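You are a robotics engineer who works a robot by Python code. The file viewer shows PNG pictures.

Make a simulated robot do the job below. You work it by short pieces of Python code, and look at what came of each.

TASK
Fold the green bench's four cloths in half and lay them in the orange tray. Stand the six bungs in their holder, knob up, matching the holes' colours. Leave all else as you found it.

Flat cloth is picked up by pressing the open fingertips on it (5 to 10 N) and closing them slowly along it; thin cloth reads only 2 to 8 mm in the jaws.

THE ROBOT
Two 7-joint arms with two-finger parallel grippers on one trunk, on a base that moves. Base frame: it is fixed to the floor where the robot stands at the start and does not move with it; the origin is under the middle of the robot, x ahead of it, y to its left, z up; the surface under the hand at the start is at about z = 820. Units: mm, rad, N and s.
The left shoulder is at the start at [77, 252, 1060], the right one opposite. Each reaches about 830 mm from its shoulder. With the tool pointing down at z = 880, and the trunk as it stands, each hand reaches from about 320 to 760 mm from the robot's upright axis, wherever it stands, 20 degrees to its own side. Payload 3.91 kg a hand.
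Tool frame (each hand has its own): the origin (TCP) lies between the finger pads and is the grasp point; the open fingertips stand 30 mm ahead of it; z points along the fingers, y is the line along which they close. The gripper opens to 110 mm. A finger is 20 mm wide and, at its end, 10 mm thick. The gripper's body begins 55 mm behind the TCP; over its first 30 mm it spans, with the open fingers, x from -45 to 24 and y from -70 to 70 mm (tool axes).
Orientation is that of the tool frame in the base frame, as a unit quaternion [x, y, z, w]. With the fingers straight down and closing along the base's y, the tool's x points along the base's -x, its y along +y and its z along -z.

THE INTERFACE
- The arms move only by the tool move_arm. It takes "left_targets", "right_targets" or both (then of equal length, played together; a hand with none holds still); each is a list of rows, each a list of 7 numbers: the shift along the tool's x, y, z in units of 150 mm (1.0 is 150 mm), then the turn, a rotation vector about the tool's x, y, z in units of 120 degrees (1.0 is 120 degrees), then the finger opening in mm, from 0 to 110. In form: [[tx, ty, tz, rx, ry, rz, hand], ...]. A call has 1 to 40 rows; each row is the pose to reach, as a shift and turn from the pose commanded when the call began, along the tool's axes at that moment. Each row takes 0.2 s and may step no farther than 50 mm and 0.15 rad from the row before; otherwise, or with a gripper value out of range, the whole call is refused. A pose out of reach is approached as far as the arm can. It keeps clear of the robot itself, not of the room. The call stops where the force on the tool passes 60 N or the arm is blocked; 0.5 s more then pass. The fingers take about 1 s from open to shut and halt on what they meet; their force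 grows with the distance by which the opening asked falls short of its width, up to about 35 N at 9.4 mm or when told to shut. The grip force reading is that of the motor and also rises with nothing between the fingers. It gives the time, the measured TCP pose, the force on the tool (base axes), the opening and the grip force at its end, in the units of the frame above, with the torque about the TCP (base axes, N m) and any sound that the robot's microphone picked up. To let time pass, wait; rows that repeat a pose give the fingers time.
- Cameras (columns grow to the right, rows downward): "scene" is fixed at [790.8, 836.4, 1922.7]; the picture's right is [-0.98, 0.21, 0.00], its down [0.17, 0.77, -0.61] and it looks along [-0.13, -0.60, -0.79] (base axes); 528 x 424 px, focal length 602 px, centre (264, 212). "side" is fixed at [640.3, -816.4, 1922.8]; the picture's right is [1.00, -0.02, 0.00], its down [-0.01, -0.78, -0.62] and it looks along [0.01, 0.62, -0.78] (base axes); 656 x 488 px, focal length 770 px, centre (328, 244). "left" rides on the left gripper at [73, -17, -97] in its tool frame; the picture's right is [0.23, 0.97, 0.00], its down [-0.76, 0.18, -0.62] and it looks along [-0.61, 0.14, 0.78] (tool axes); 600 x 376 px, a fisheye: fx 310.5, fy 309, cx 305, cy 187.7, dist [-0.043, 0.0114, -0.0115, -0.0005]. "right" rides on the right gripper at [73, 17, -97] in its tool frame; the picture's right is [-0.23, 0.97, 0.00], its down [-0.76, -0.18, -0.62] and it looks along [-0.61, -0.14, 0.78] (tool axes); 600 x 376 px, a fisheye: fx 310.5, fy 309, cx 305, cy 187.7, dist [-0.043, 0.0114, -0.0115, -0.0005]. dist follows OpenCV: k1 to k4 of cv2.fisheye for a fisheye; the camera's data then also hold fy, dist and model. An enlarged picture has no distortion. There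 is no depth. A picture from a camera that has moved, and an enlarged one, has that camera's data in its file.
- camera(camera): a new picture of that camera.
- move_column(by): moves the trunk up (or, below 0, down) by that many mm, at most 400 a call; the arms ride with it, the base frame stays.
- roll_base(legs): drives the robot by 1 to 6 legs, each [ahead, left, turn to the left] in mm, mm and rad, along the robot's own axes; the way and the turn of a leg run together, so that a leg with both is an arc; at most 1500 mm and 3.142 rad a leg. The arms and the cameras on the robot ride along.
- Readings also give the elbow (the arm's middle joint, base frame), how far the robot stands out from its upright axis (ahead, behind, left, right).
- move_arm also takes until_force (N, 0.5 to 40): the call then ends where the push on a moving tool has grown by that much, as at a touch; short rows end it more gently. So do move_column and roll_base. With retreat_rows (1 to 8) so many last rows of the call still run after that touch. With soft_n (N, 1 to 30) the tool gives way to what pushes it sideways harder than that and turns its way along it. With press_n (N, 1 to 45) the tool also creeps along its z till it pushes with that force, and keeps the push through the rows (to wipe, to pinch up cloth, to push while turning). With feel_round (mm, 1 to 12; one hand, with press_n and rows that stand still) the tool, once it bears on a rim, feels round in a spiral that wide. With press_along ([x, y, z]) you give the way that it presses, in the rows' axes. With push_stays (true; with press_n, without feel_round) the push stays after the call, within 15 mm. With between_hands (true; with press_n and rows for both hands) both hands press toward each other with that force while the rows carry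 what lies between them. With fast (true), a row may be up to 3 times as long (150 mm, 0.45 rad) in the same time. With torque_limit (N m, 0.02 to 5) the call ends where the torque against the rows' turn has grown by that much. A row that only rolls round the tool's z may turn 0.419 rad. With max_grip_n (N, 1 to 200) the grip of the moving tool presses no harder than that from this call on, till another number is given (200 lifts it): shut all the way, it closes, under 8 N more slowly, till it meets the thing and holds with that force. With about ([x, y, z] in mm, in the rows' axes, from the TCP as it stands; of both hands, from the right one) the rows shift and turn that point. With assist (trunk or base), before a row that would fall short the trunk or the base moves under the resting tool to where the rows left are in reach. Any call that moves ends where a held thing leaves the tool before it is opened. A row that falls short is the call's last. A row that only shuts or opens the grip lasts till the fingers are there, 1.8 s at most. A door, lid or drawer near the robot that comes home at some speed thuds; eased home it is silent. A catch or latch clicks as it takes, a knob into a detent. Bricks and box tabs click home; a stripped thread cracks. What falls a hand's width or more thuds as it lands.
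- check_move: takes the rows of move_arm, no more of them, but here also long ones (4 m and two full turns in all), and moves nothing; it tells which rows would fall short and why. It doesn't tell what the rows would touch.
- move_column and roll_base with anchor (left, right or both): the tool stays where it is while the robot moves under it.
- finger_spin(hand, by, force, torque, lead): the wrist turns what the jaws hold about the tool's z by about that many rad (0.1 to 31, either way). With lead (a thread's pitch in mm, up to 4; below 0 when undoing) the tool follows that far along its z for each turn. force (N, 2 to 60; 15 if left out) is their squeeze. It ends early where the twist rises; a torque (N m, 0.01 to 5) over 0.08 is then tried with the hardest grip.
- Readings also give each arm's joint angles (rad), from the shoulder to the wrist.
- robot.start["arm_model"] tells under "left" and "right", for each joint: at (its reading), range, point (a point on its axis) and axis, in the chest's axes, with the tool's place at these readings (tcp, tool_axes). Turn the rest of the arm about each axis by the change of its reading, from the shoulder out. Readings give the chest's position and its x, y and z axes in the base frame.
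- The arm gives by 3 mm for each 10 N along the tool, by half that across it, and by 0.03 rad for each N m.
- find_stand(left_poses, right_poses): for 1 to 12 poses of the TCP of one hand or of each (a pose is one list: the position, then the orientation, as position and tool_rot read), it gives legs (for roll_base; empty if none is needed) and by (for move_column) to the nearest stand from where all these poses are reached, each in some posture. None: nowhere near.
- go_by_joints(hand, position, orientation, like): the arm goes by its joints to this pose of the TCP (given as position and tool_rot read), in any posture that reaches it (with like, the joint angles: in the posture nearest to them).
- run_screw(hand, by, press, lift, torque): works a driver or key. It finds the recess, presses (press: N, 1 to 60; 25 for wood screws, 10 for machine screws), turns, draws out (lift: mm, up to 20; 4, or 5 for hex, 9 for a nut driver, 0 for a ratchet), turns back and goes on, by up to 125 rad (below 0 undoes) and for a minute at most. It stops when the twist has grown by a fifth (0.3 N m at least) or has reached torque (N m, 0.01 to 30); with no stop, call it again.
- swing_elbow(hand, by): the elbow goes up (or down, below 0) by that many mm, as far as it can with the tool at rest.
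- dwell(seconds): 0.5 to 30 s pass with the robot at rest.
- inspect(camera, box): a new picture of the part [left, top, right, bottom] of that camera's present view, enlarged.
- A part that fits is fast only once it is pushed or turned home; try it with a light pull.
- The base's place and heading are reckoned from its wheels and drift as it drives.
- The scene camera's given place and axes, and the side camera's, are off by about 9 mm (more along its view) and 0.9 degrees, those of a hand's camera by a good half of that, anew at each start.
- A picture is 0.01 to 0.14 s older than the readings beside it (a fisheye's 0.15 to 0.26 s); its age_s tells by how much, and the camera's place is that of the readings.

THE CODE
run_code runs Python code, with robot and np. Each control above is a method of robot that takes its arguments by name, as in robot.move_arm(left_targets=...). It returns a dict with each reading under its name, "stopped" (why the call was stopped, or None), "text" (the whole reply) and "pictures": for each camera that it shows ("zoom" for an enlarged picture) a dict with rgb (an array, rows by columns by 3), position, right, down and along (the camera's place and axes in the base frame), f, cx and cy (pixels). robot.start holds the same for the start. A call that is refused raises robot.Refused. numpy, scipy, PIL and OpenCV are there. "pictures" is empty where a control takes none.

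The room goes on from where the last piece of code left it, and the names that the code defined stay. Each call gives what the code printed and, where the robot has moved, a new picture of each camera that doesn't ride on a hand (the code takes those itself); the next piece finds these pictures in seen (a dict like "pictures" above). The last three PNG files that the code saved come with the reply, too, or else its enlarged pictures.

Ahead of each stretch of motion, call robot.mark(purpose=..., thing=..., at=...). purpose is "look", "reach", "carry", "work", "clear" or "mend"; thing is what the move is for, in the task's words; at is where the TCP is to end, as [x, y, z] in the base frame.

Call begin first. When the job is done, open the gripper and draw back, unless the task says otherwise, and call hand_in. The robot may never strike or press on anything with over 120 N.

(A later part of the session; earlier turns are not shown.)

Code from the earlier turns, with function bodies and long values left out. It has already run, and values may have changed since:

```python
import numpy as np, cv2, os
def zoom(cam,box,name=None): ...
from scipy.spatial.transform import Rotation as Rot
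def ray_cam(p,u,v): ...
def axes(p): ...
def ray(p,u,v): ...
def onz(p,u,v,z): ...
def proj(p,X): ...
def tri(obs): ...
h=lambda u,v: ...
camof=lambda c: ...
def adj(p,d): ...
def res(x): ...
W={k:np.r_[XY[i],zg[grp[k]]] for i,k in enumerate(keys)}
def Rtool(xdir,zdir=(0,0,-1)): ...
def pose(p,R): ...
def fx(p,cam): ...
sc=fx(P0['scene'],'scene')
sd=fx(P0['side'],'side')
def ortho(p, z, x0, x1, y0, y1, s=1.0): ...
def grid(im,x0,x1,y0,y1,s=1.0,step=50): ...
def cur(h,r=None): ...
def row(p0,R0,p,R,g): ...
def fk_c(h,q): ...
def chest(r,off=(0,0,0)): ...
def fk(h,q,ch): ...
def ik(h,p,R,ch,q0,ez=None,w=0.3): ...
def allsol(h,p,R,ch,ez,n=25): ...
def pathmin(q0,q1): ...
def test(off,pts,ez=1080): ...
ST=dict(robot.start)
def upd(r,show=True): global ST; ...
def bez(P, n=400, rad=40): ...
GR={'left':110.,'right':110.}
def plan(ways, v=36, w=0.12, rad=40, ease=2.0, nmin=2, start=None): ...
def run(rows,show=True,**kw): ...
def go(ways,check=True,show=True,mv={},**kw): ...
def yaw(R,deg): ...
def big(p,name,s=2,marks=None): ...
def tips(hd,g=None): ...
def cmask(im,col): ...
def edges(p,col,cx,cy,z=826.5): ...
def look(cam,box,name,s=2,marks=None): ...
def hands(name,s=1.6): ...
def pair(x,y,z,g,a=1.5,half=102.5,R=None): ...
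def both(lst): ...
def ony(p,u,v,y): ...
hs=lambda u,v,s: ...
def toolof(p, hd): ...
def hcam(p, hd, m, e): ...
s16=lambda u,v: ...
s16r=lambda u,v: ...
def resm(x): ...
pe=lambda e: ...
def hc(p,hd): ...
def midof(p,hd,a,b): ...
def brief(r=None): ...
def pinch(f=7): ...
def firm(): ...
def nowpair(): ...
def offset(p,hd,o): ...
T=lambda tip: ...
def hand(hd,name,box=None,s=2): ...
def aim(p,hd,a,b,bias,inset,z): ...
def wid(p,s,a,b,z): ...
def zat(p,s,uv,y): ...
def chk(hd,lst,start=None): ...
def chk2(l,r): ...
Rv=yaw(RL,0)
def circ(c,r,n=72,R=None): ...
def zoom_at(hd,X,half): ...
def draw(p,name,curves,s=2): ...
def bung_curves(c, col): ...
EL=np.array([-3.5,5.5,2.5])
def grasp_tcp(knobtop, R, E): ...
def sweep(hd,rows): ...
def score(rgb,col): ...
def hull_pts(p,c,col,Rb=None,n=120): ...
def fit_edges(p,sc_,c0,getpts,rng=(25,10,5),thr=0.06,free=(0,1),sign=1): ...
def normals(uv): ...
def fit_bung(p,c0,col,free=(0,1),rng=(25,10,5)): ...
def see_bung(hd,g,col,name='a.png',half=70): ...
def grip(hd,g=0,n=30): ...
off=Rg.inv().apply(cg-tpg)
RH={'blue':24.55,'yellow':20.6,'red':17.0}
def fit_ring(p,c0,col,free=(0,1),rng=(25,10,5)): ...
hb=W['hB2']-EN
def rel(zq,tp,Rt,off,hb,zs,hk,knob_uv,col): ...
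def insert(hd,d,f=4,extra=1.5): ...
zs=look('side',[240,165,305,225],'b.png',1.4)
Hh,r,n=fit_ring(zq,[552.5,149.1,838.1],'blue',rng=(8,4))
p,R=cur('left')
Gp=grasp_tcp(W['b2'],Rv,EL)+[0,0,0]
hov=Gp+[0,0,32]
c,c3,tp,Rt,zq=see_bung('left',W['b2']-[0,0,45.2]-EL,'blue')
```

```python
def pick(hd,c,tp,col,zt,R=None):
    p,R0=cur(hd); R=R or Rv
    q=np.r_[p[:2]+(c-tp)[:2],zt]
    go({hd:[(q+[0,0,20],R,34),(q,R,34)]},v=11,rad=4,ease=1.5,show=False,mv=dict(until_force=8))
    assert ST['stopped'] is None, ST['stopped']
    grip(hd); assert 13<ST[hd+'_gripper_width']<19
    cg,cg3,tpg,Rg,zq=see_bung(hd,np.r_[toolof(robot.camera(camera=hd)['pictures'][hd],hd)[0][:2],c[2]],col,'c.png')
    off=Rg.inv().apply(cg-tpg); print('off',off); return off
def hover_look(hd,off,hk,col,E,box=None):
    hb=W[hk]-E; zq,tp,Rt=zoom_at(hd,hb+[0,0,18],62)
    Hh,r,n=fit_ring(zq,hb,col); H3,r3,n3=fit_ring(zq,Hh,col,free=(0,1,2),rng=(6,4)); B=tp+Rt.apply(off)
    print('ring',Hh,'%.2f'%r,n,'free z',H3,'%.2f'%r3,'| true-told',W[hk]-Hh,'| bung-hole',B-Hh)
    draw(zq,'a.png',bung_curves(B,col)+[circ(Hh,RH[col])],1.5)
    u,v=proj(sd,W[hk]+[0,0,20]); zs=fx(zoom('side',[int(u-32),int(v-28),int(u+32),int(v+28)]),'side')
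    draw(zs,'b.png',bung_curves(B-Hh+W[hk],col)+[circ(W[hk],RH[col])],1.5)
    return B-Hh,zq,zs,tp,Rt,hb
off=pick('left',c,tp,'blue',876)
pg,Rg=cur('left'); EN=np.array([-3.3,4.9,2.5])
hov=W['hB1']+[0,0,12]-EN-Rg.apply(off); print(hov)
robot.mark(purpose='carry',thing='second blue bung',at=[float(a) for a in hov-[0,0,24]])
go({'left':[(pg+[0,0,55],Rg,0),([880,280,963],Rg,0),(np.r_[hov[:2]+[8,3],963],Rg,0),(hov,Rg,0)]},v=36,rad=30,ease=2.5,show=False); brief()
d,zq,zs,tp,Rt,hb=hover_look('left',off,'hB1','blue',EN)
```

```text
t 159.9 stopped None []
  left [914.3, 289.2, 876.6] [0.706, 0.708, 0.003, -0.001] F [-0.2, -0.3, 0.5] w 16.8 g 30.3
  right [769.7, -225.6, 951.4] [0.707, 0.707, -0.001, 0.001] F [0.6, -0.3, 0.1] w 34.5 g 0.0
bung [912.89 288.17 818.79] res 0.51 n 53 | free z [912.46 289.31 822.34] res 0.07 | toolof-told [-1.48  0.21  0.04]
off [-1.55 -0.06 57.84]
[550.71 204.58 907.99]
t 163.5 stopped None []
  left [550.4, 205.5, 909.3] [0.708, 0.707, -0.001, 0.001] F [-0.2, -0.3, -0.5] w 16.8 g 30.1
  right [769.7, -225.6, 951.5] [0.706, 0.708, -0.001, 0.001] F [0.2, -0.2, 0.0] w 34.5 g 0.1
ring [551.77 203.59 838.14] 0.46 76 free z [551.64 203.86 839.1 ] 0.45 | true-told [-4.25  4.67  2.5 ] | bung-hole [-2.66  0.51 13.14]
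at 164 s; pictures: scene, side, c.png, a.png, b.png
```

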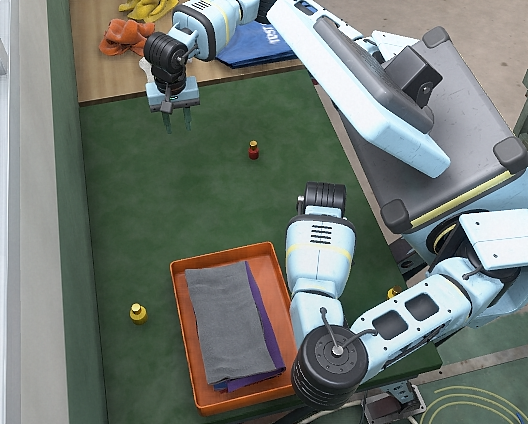

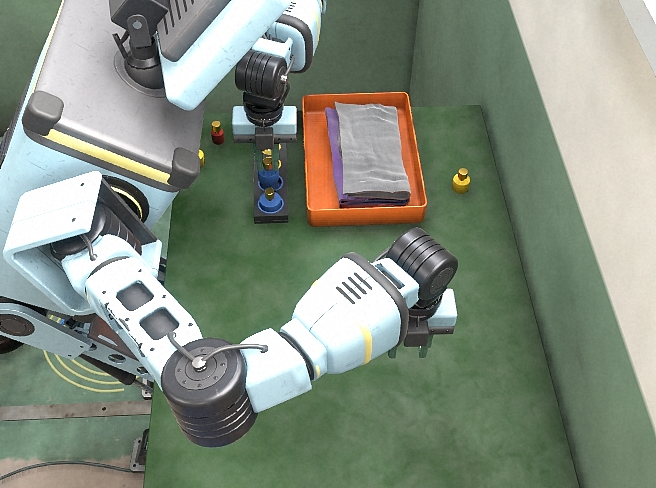

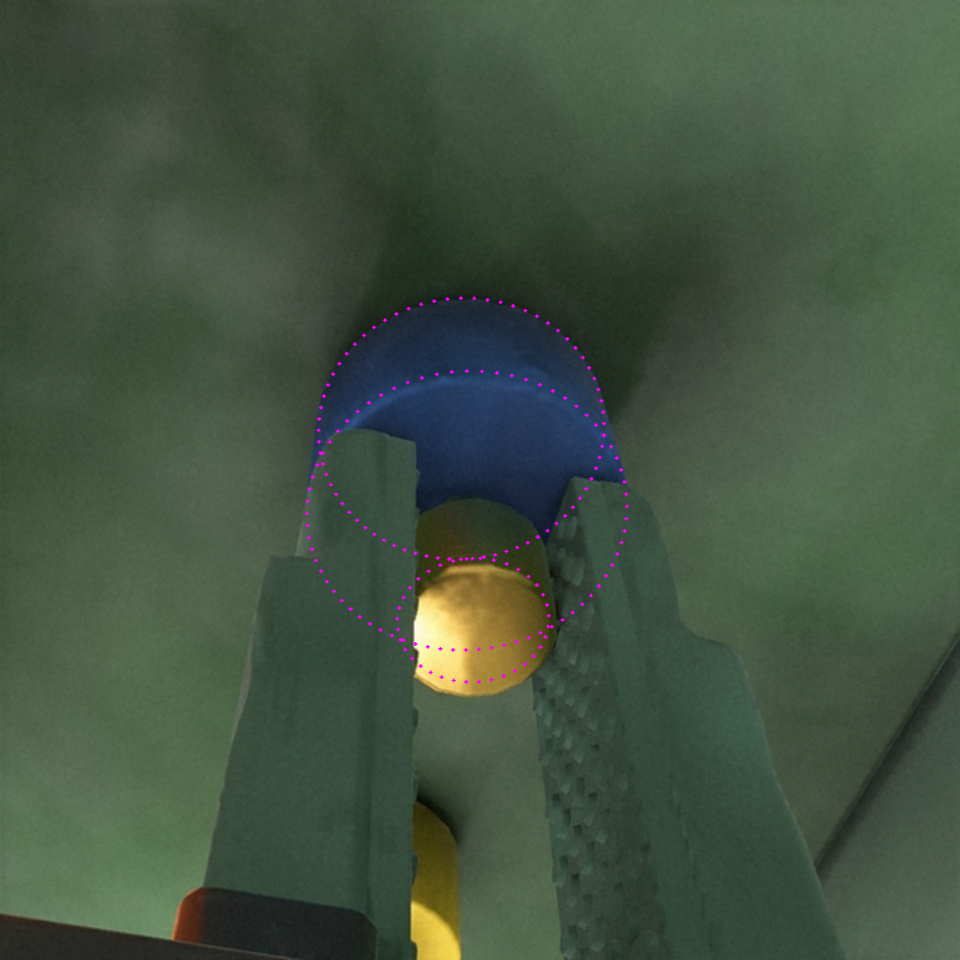

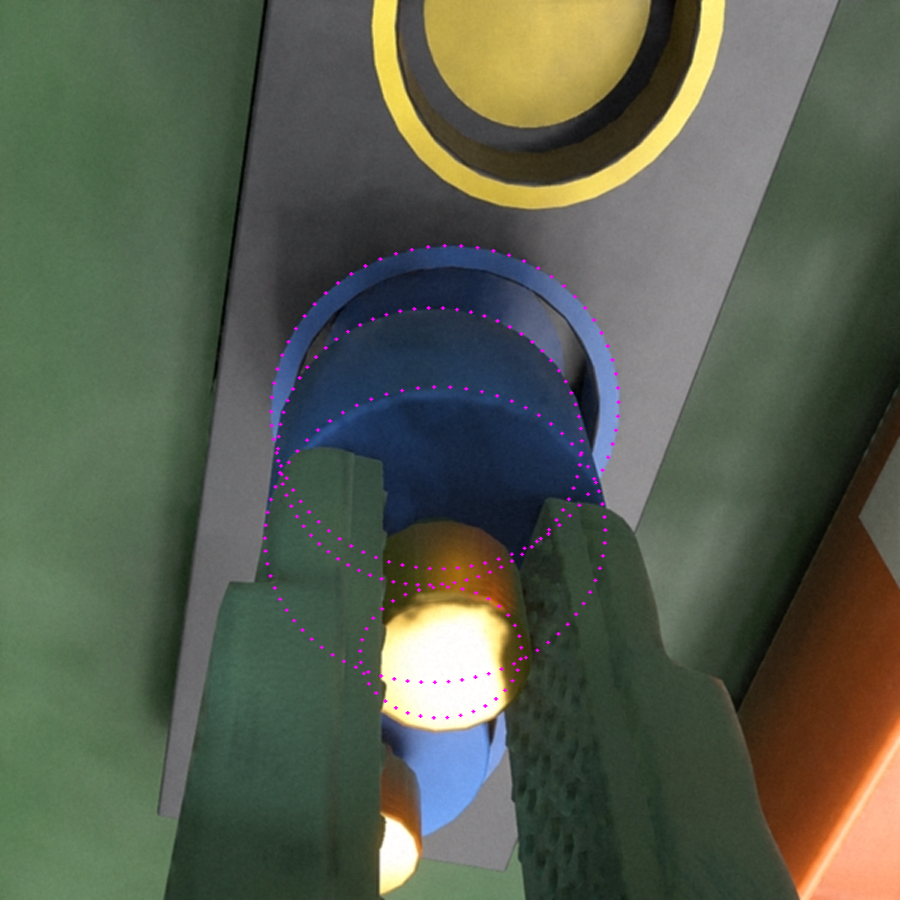

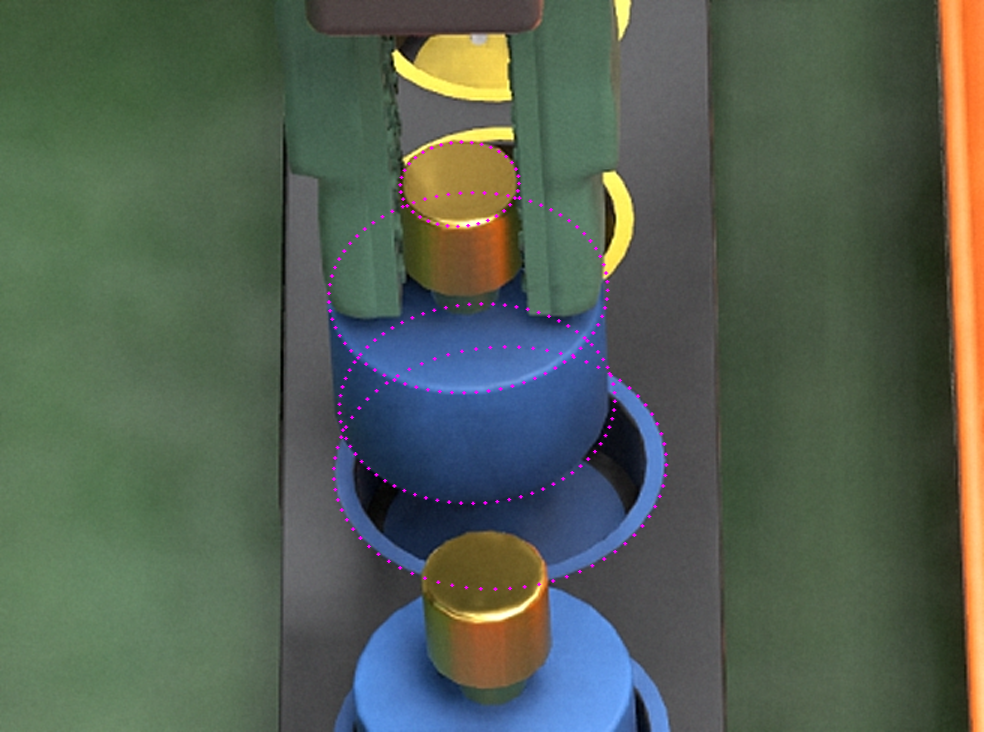

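```python
sunk=insert('left',np.array([-2.9,0.8,13.1]),extra=-1.0)
zs=look('side',[240,150,305,210],'b.png',1.4)
```

```text
t 165.7 stopped stopped in row 7 (left hand): the force on the tool changed by as much as was asked; the commanded pose now lies on the row's line, as far along as the tool got []
  left [554.3, 205.1, 885.8] [0.708, 0.707, -0.001, 0.001] F [-0.6, -0.3, 0.9] w 16.8 g 29.7
  right [769.6, -225.6, 951.4] [0.707, 0.707, -0.001, 0.001] F [0.3, -0.4, 0.2] w 34.5 g 0.0
underside below the holder top by 10.4
at 166 s; pictures: scene, side, b.png
```

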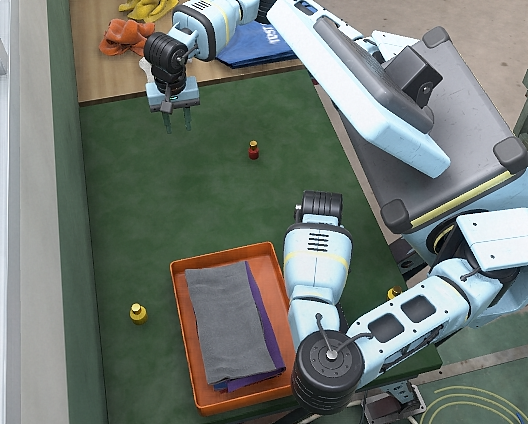

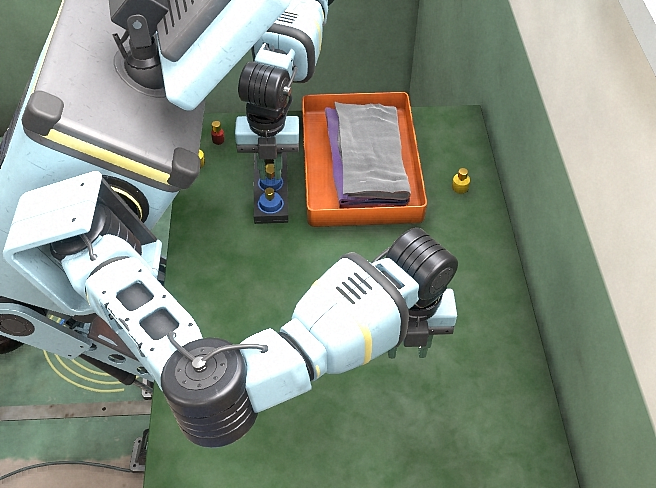

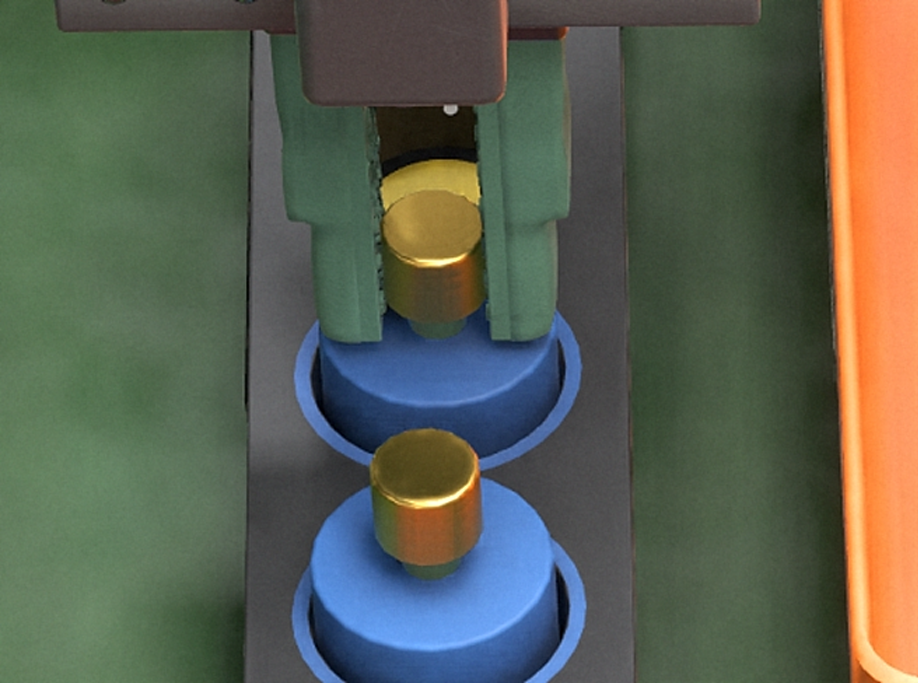

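```python
p,R=cur('left')
robot.mark(purpose='clear',thing='second blue bung',at=[float(p[0]),float(p[1]),935])
run({'left_targets':[[0,0,0,0,0,0,34]]},show=False)
EL=np.array([-4.2,5.0,2.5])
Gp=grasp_tcp(W['y2'],Rv,EL); hov=Gp+[0,0,31]
robot.mark(purpose='reach',thing='yellow bung',at=[float(a) for a in Gp])
go({'left':[(p+[0,0,52],R,34),([615,205,945],Rv,34),(hov+[-12,0,33],Rv,34),(hov,Rv,34)]},v=38,rad=30,ease=2,show=False); brief()
zs1=look('side',[240,150,305,225],'b.png',1.4)
c,c3,tp,Rt,zq=see_bung('left',W['y2']-[0,0,45.2]-EL,'yellow')
```

```text
t 169.4 stopped None []
  left [920.8, 203.2, 907.1] [0.707, 0.707, 0.001, -0.004] F [0.0, -0.3, 0.1] w 33.8 g 0.1
  right [769.7, -225.5, 951.5] [0.706, 0.708, -0.001, 0.001] F [0.2, -0.4, -0.2] w 34.5 g 0.1
bung [919.2  205.4  818.79] res 0.51 n 97 | free z [919.31 205.07 817.79] res 0.48 | toolof-told [-1.26  0.28 -0.04]
at 169 s; pictures: scene, side, b.png, a.png
```

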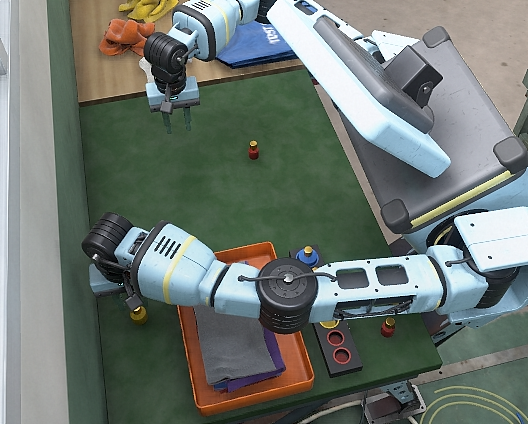

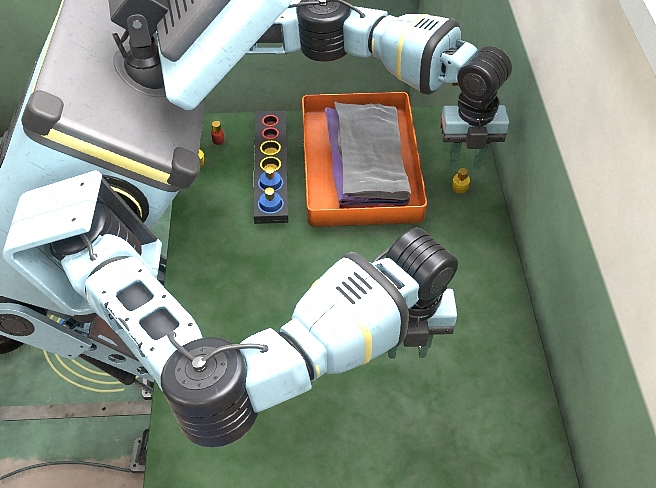

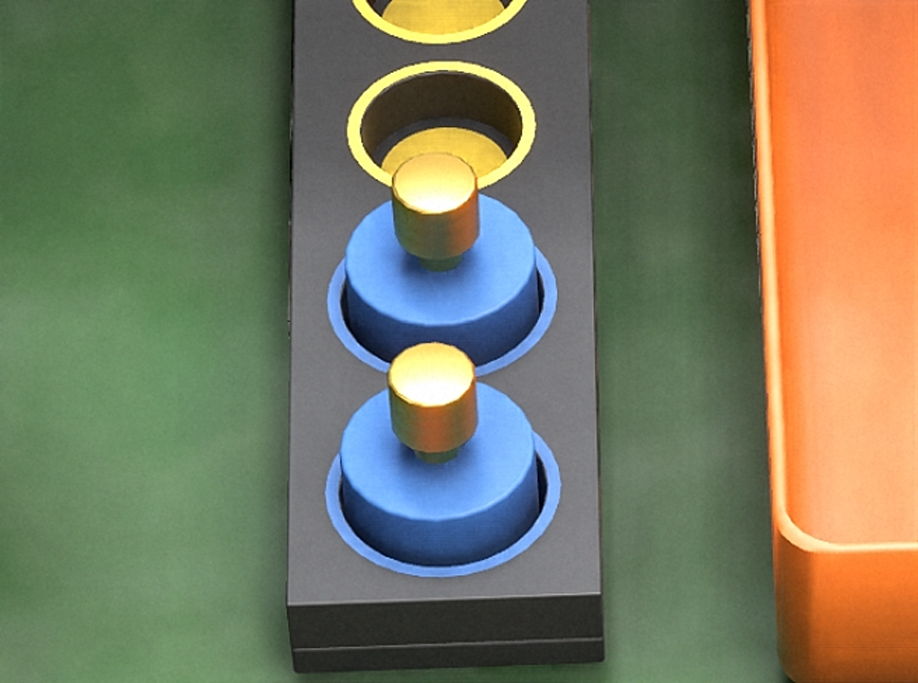

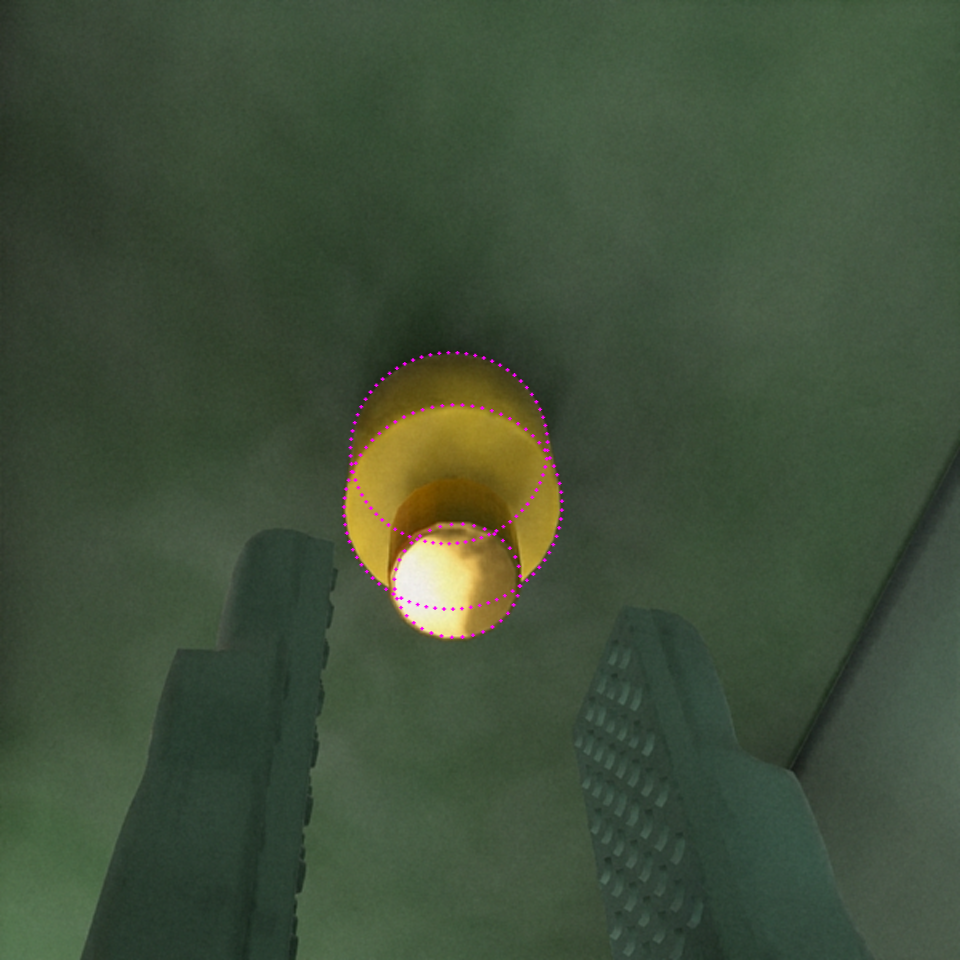

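```python
brief(); print(GR)
c,c3,tp,Rt,zq=see_bung('left',W['y2']-[0,0,45.2]-EL,'yellow')
print('tool from camera',tp)
```

```text
t 169.4 stopped None []
  left [920.8, 203.2, 907.1] [0.707, 0.707, 0.001, -0.004] F [0.0, -0.3, 0.1] w 33.8 g 0.1
  right [769.7, -225.5, 951.5] [0.706, 0.708, -0.001, 0.001] F [0.2, -0.4, -0.2] w 34.5 g 0.1
{'left': 34.0, 'right': 36.0}
bung [919.21 205.39 818.79] res 0.49 n 97 | free z [919.33 205.05 817.78] res 0.46 | toolof-told [-1.26  0.28 -0.04]
tool from camera [919.54 203.48 907.06]
at 169 s; pictures: a.png
```

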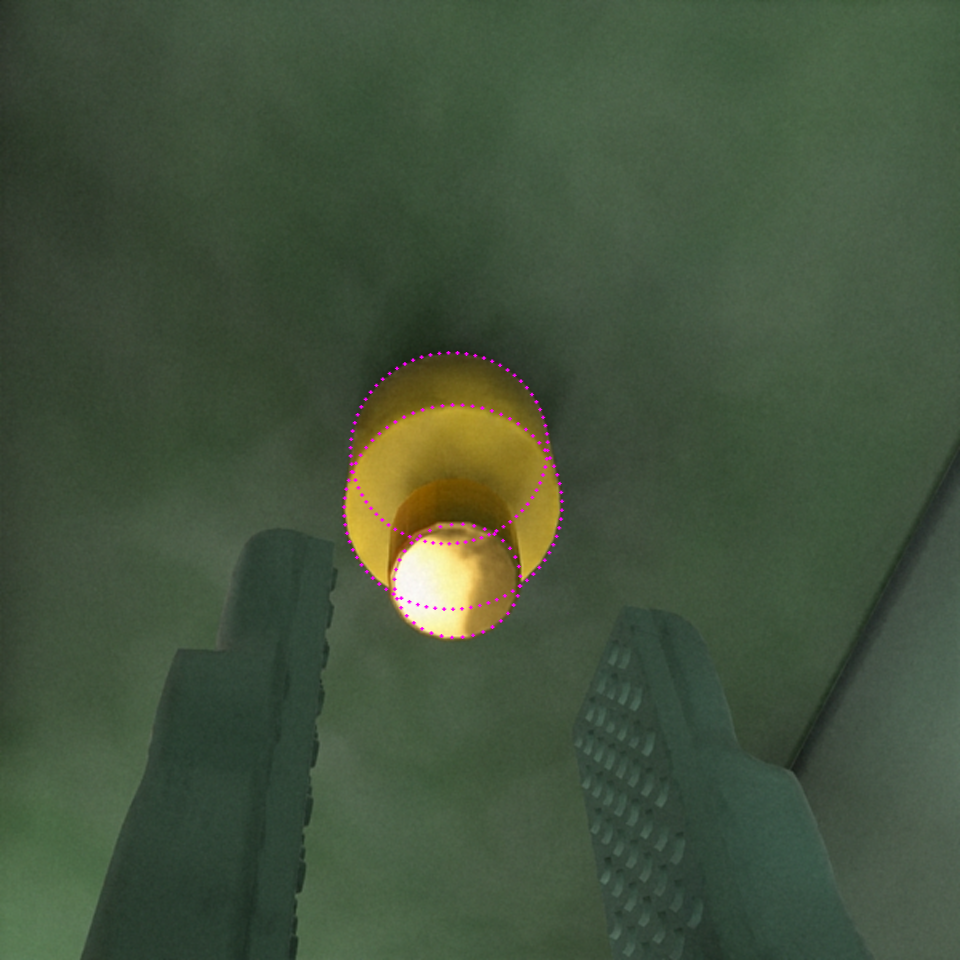

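```python
robot.mark(purpose='reach',thing='yellow bung',at=[920.5,205,876])
off=pick('left',c,tp,'yellow',876)
pg,Rg=cur('left'); EN=np.array([-5.8,4.9,2.5])
hov=W['hY2']+[0,0,12]-EN-Rg.apply(off); print(hov)
robot.mark(purpose='carry',thing='yellow bung',at=[float(a) for a in hov-[0,0,23]])
go({'left':[(pg+[-2,0,55],Rg,0),([884,210,963],Rg,0),(np.r_[hov[:2]+[8,0],963],Rg,0),(hov,Rg,0)]},v=36,rad=30,ease=2.5,show=False); brief()
d,zq,zs,tp,Rt,hb=hover_look('left',off,'hY2','yellow',np.array([-4.3,4.7,2.5]))
```

```text
t 172.2 stopped None []
  left [921.3, 204.9, 876.3] [0.708, 0.706, 0.001, 0.003] F [-0.7, -0.3, 0.5] w 16.8 g 30.0
  right [769.7, -225.6, 951.4] [0.707, 0.707, -0.001, 0.001] F [0.1, -0.9, -0.2] w 34.5 g 0.1
bung [919.34 203.52 818.79] res 0.48 n 54 | free z [919.   204.64 821.85] res 0.36 | toolof-told [-1.45  0.23  0.01]
off [-1.44 -0.86 57.53]
[552.38 255.13 907.67]
t 175.9 stopped None []
  left [551.3, 253.7, 908.2] [0.707, 0.707, 0.002, 0.001] F [-0.7, -0.4, -0.3] w 16.8 g 30.4
  right [769.7, -225.7, 951.4] [0.707, 0.707, -0.001, 0.001] F [0.2, -0.5, 0.0] w 34.5 g 0.0
ring [550.6  253.12 838.14] 0.47 76 free z [550.45 253.63 839.85] 0.46 | true-told [-4.57  5.3   2.5 ] | bung-hole [-1.21 -0.54 12.51]
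at 176 s; pictures: scene, side, c.png, a.png, b.png
```

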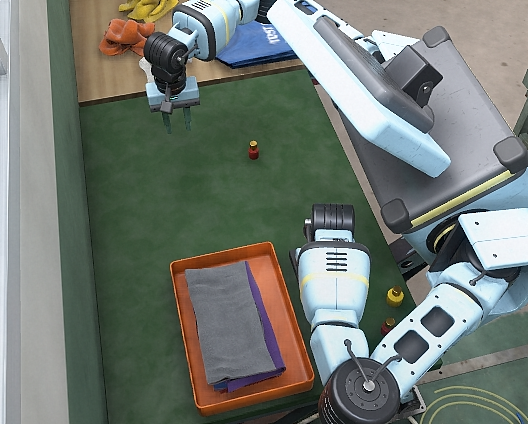

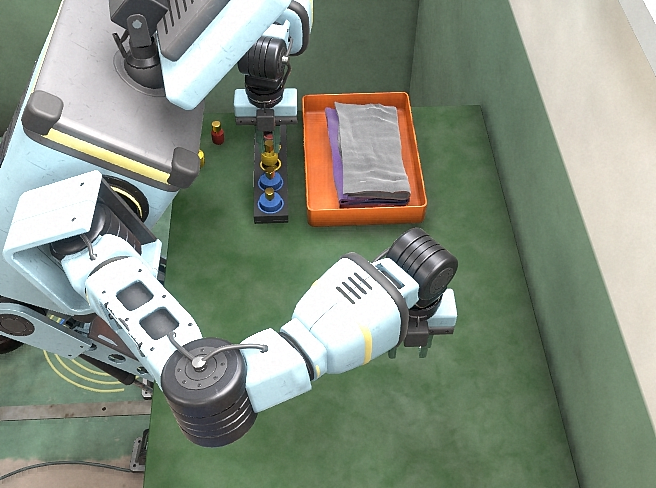

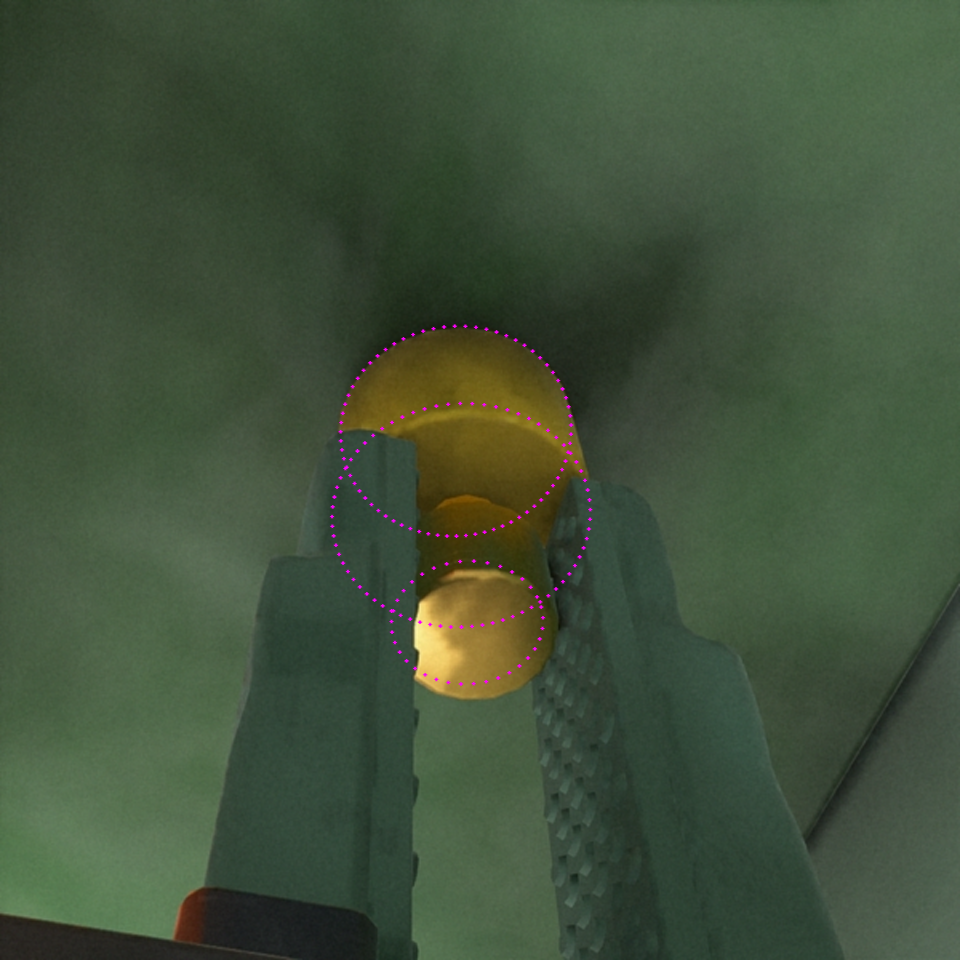

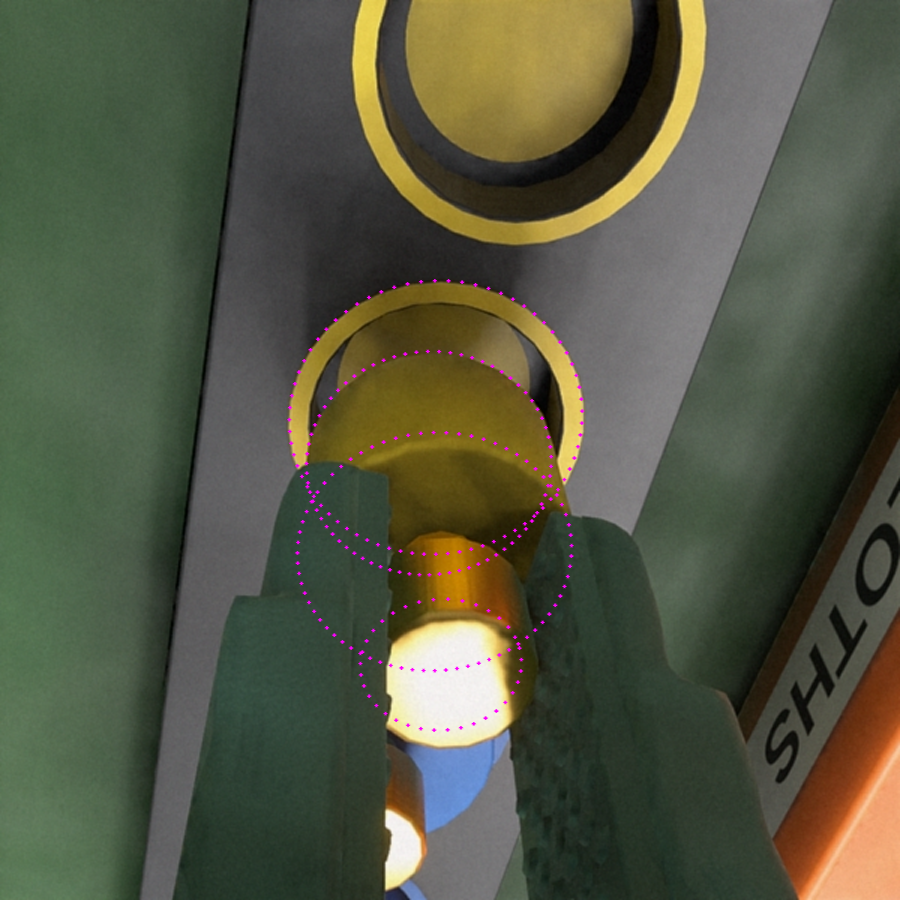

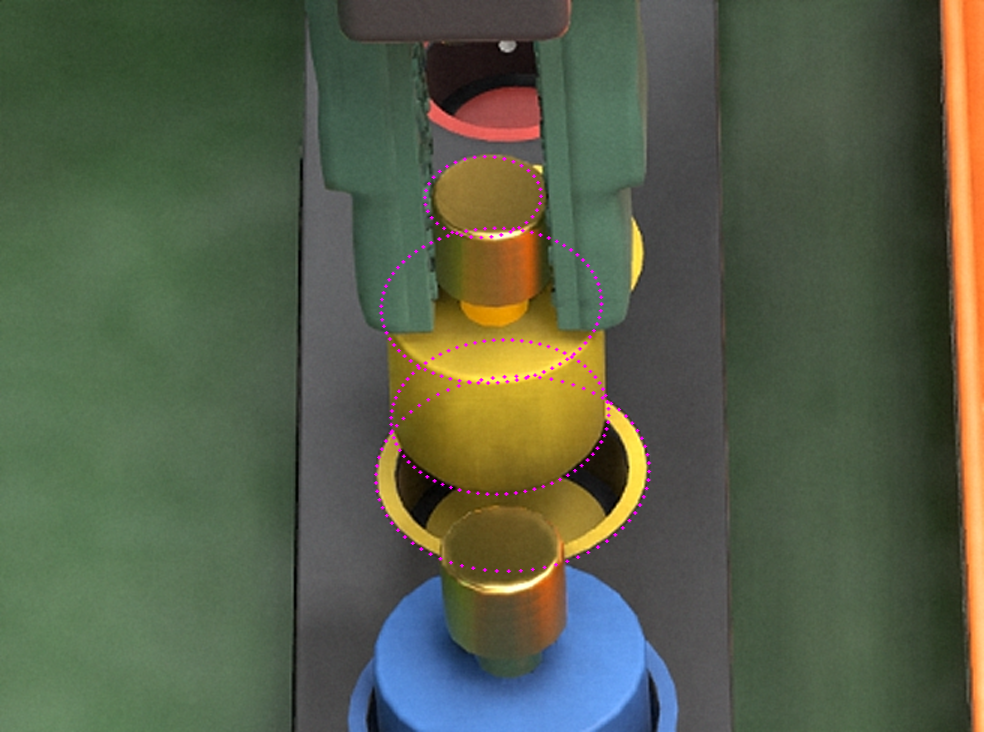

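```python
sunk=insert('left',np.array([-0.8,-0.3,12.5]),extra=-1.0)
zs=look('side',[240,132,305,192],'b.png',1.4)
```

```text
t 177.9 stopped stopped in row 7 (left hand): the force on the tool changed by as much as was asked; the commanded pose now lies on the row's line, as far along as the tool got []
  left [552.3, 253.8, 885.2] [0.707, 0.707, 0.002, 0.001] F [-0.4, -0.3, 0.9] w 16.8 g 29.7
  right [769.6, -225.6, 951.4] [0.707, 0.707, -0.001, 0.001] F [0.1, -0.3, -0.2] w 34.5 g 0.2
underside below the holder top by 10.5
at 178 s; pictures: scene, side, b.png
```

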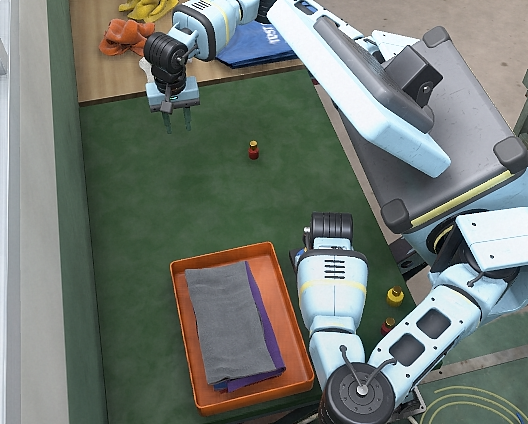

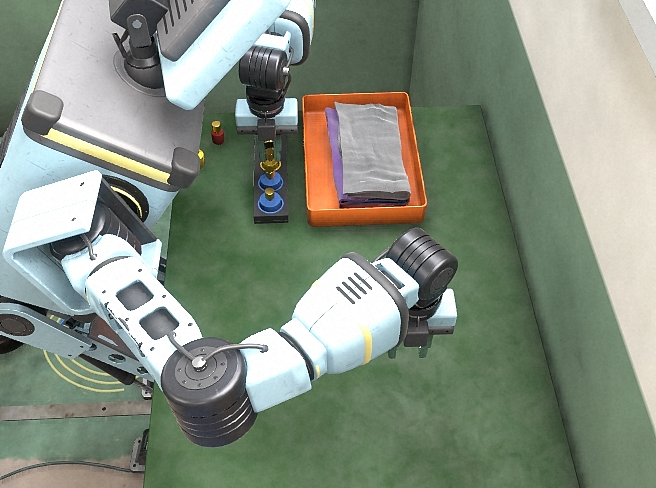

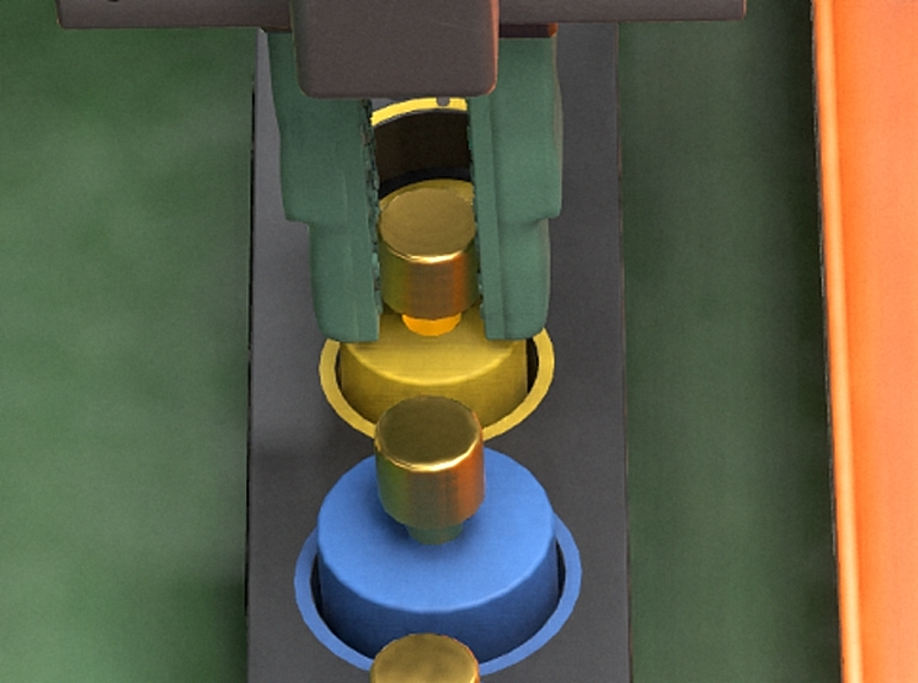

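```python
p,R=cur('left')
robot.mark(purpose='clear',thing='yellow bung',at=[float(p[0]),float(p[1]),935])
run({'left_targets':[[0,0,0,0,0,0,34]]},show=False)
go({'left':[(p+[0,0,50],Rv,34)]},v=22,ease=1.5,show=False)
robot.mark(purpose='reach',thing='second yellow bung',at=[400,278,877])
upd(robot.roll_base(legs=[[-158,38,0]]),False); brief(); print(ST['robot x, y, heading'])
def knob_now(k,cam):
    P={'side':sd,'scene':sc}[cam]; u,v=proj(P,W[k]-[0,0,20]); return fx(zoom(cam,[int(u-30),int(v-25),int(u+30),int(v+25)]),cam)
EL=np.array([-4.5,5.0,2.5]); ER=np.array([-7.,8.,-1.])
hl=grasp_tcp(W['y1'],Rv,EL)+[0,0,31]; hr=grasp_tcp(W['r2'],Rv,ER)+[0,0,31]
go({'left':[(hl,Rv,34)],'right':[(hr,Rv,34)]},v=18,ease=1.5,show=False); brief()
cl,c3,tpl,Rt,zq=see_bung('left',W['y1']-[0,0,45.2]-EL,'yellow','a.png')
cr,c3,tpr,Rt,zq=see_bung('right',W['r2']-[0,0,45.2]-ER,'red','b.png')
zs1=look('side',[180,100,305,225],'c.png',1.5)
```

```text
t 181.5 stopped None []
  left [394.1, 290.7, 935.8] [0.708, 0.706, -0.002, 0.003] F [-0.5, -0.3, 0.2] w 33.8 g 0.0
  right [609.0, -189.5, 951.6] [0.708, 0.706, -0.001, 0.001] F [0.1, -0.4, -0.2] w 34.5 g 0.0
[88.4, 165.9, -0.007]
t 182.7 stopped None []
  left [400.6, 278.1, 907.3] [0.708, 0.706, 0.001, -0.001] F [-1.0, 0.0, 0.4] w 33.8 g 0.2
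  right [603.7, -193.5, 910.7] [0.708, 0.706, -0.002, 0.002] F [-0.1, -0.7, -0.1] w 34.5 g 0.1
bung [401.68 278.1  818.79] res 0.76 n 94 | free z [401.48 279.   821.49] res 0.47 | toolof-told [-1.35  0.3  -0.16]
bung [ 596.54 -191.25  822.29] res 0.30 n 87 | free z [ 596.78 -190.6   824.73] res 0.03 | toolof-told [-0.83 -1.17  0.04]
at 183 s; pictures: scene, side, a.png, b.png, c.png
```

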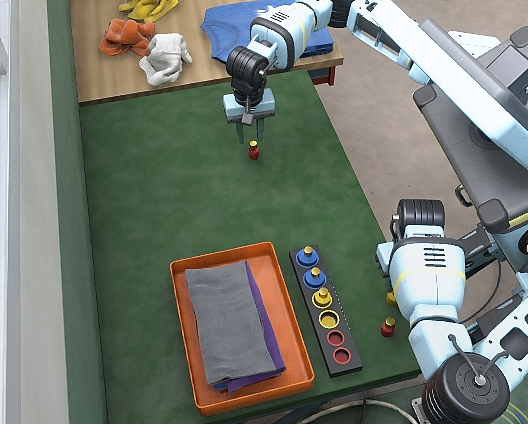

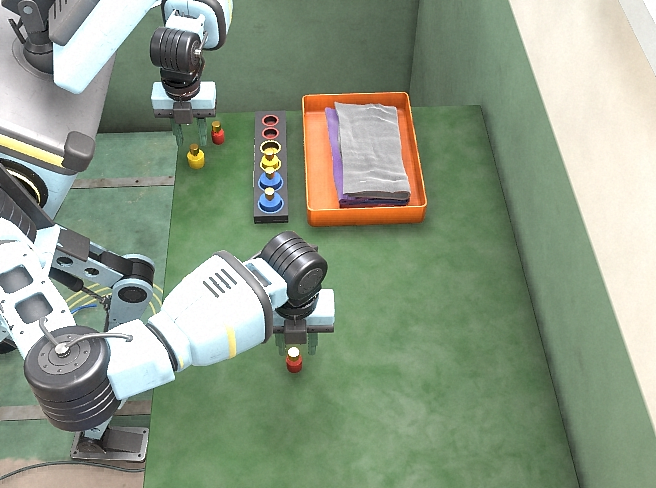

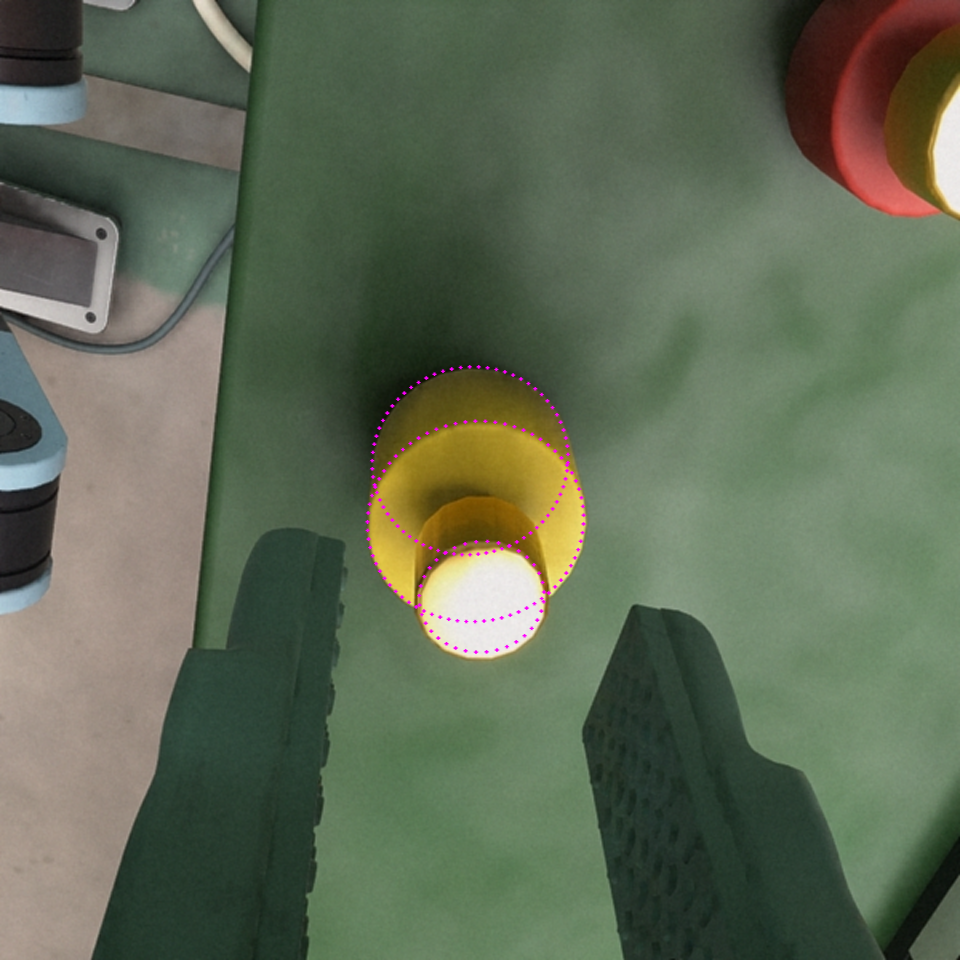

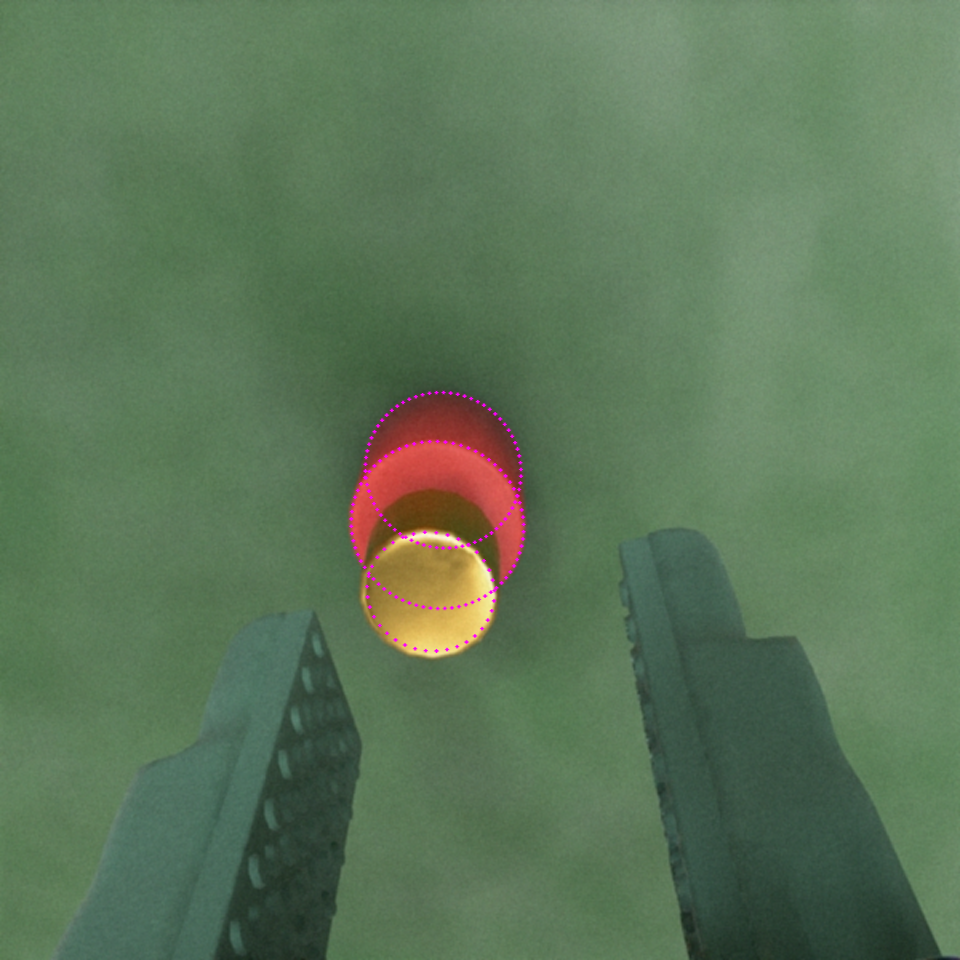

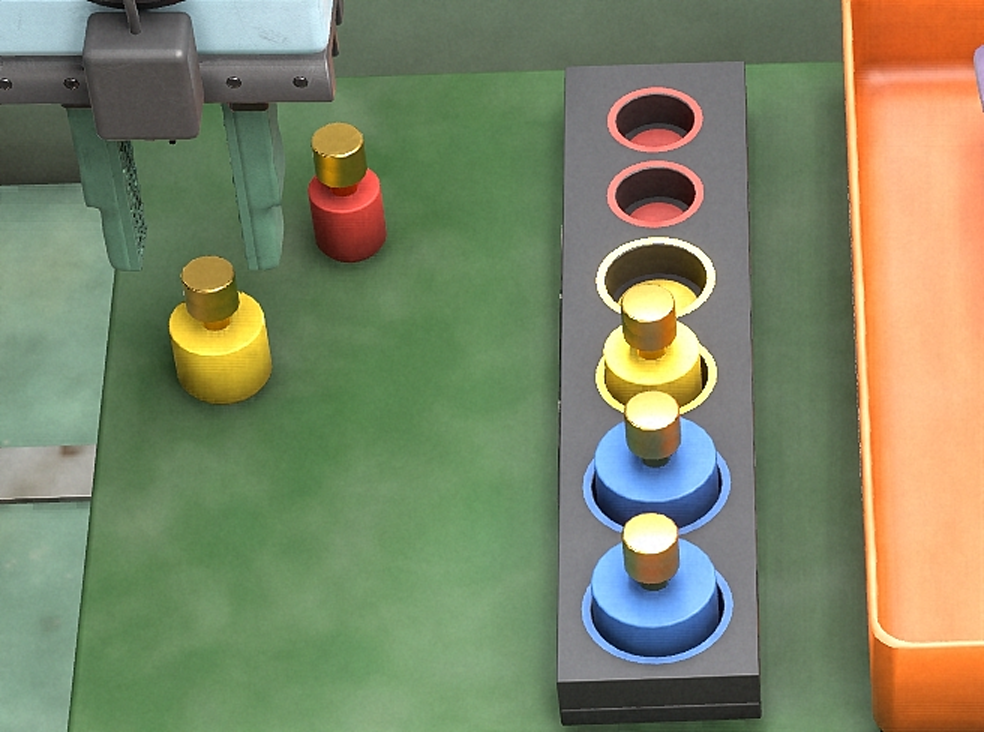

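```python
lp=([400,560,960],Rv)
print(chk2([([440,343,930],Rv),([548,343,930],Rv),lp,lp,lp],[([597,-190,950],Rv),([570,-20,955],Rv),([560,200,960],Rv),([544,378,955],Rv),([544,378,889],Rv)]))
ql=np.r_[cur('left')[0][:2]+(cl-tpl)[:2],877]; qr=np.r_[cur('right')[0][:2]+(cr-tpr)[:2],881]; print(ql,qr)
robot.mark(purpose='reach',thing='second yellow bung and red bung',at=[float(a) for a in ql])
go({'left':[(ql+[0,0,21],Rv,34),(ql,Rv,34)],'right':[(qr+[0,0,22],Rv,34),(qr,Rv,34)]},v=11,rad=4,ease=1.5,show=False,mv=dict(until_force=8))
assert ST['stopped'] is None, ST['stopped']
run({'left_targets':[[0,0,0,0,0,0,0]],'right_targets':[[0,0,0,0,0,0,0]]},show=False,max_grip_n=30); brief()
assert all(13<ST[hd+'_gripper_width']<19 for hd in('left','right'))
def held(hd,z,col,name):
    tp0=toolof(robot.camera(camera=hd)['pictures'][hd],hd)[0]
    cg,cg3,tpg,Rg,zq=see_bung(hd,np.r_[tp0[:2]+[0,-1],z],col,name); o=Rg.inv().apply(cg-tpg); print(hd,'off',o); return o
offL=held('left',819.5,'yellow','a.png'); offR=held('right',823.3,'red','c.png')
RgR=cur('right')[1]
```

```text
right hand would fall short: row 4, 5 (row 4: the arm would meet the robot's body; short by 67.0 mm and 0.0 rad; no clear posture reaches the last pose from here; it does with the base 0.0 mm ahead and 100.0 to the left; it does with the tool turned by [0.524, 0.0, 0.0] rad about the base axes; with assist the robot looks for a place from which the rows are in reach)
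[403.02 277.81 877.  ] [ 597.37 -190.08  881.  ]
t 185.7 stopped None []
  left [402.8, 277.9, 877.1] [0.707, 0.707, -0.001, 0.001] F [-0.8, -0.2, 0.2] w 16.8 g 25.0
  right [596.9, -189.6, 881.4] [0.706, 0.708, 0.002, -0.001] F [0.4, -0.4, -0.1] w 16.8 g 25.5
bung [401.42 278.24 819.5 ] res 0.46 n 55 | free z [401.42 278.27 819.6 ] res 0.45 | toolof-told [-1.26  0.31 -0.02]
left off [ 0.18 -0.14 57.58]
bung [ 596.96 -191.7   823.3 ] res 0.34 n 53 | free z [ 597.2  -190.75  826.25] res 0.05 | toolof-told [-0.76 -1.42 -0.37]
right off [-0.88  0.83 57.73]
at 186 s; pictures: scene, side, a.png, c.png
```

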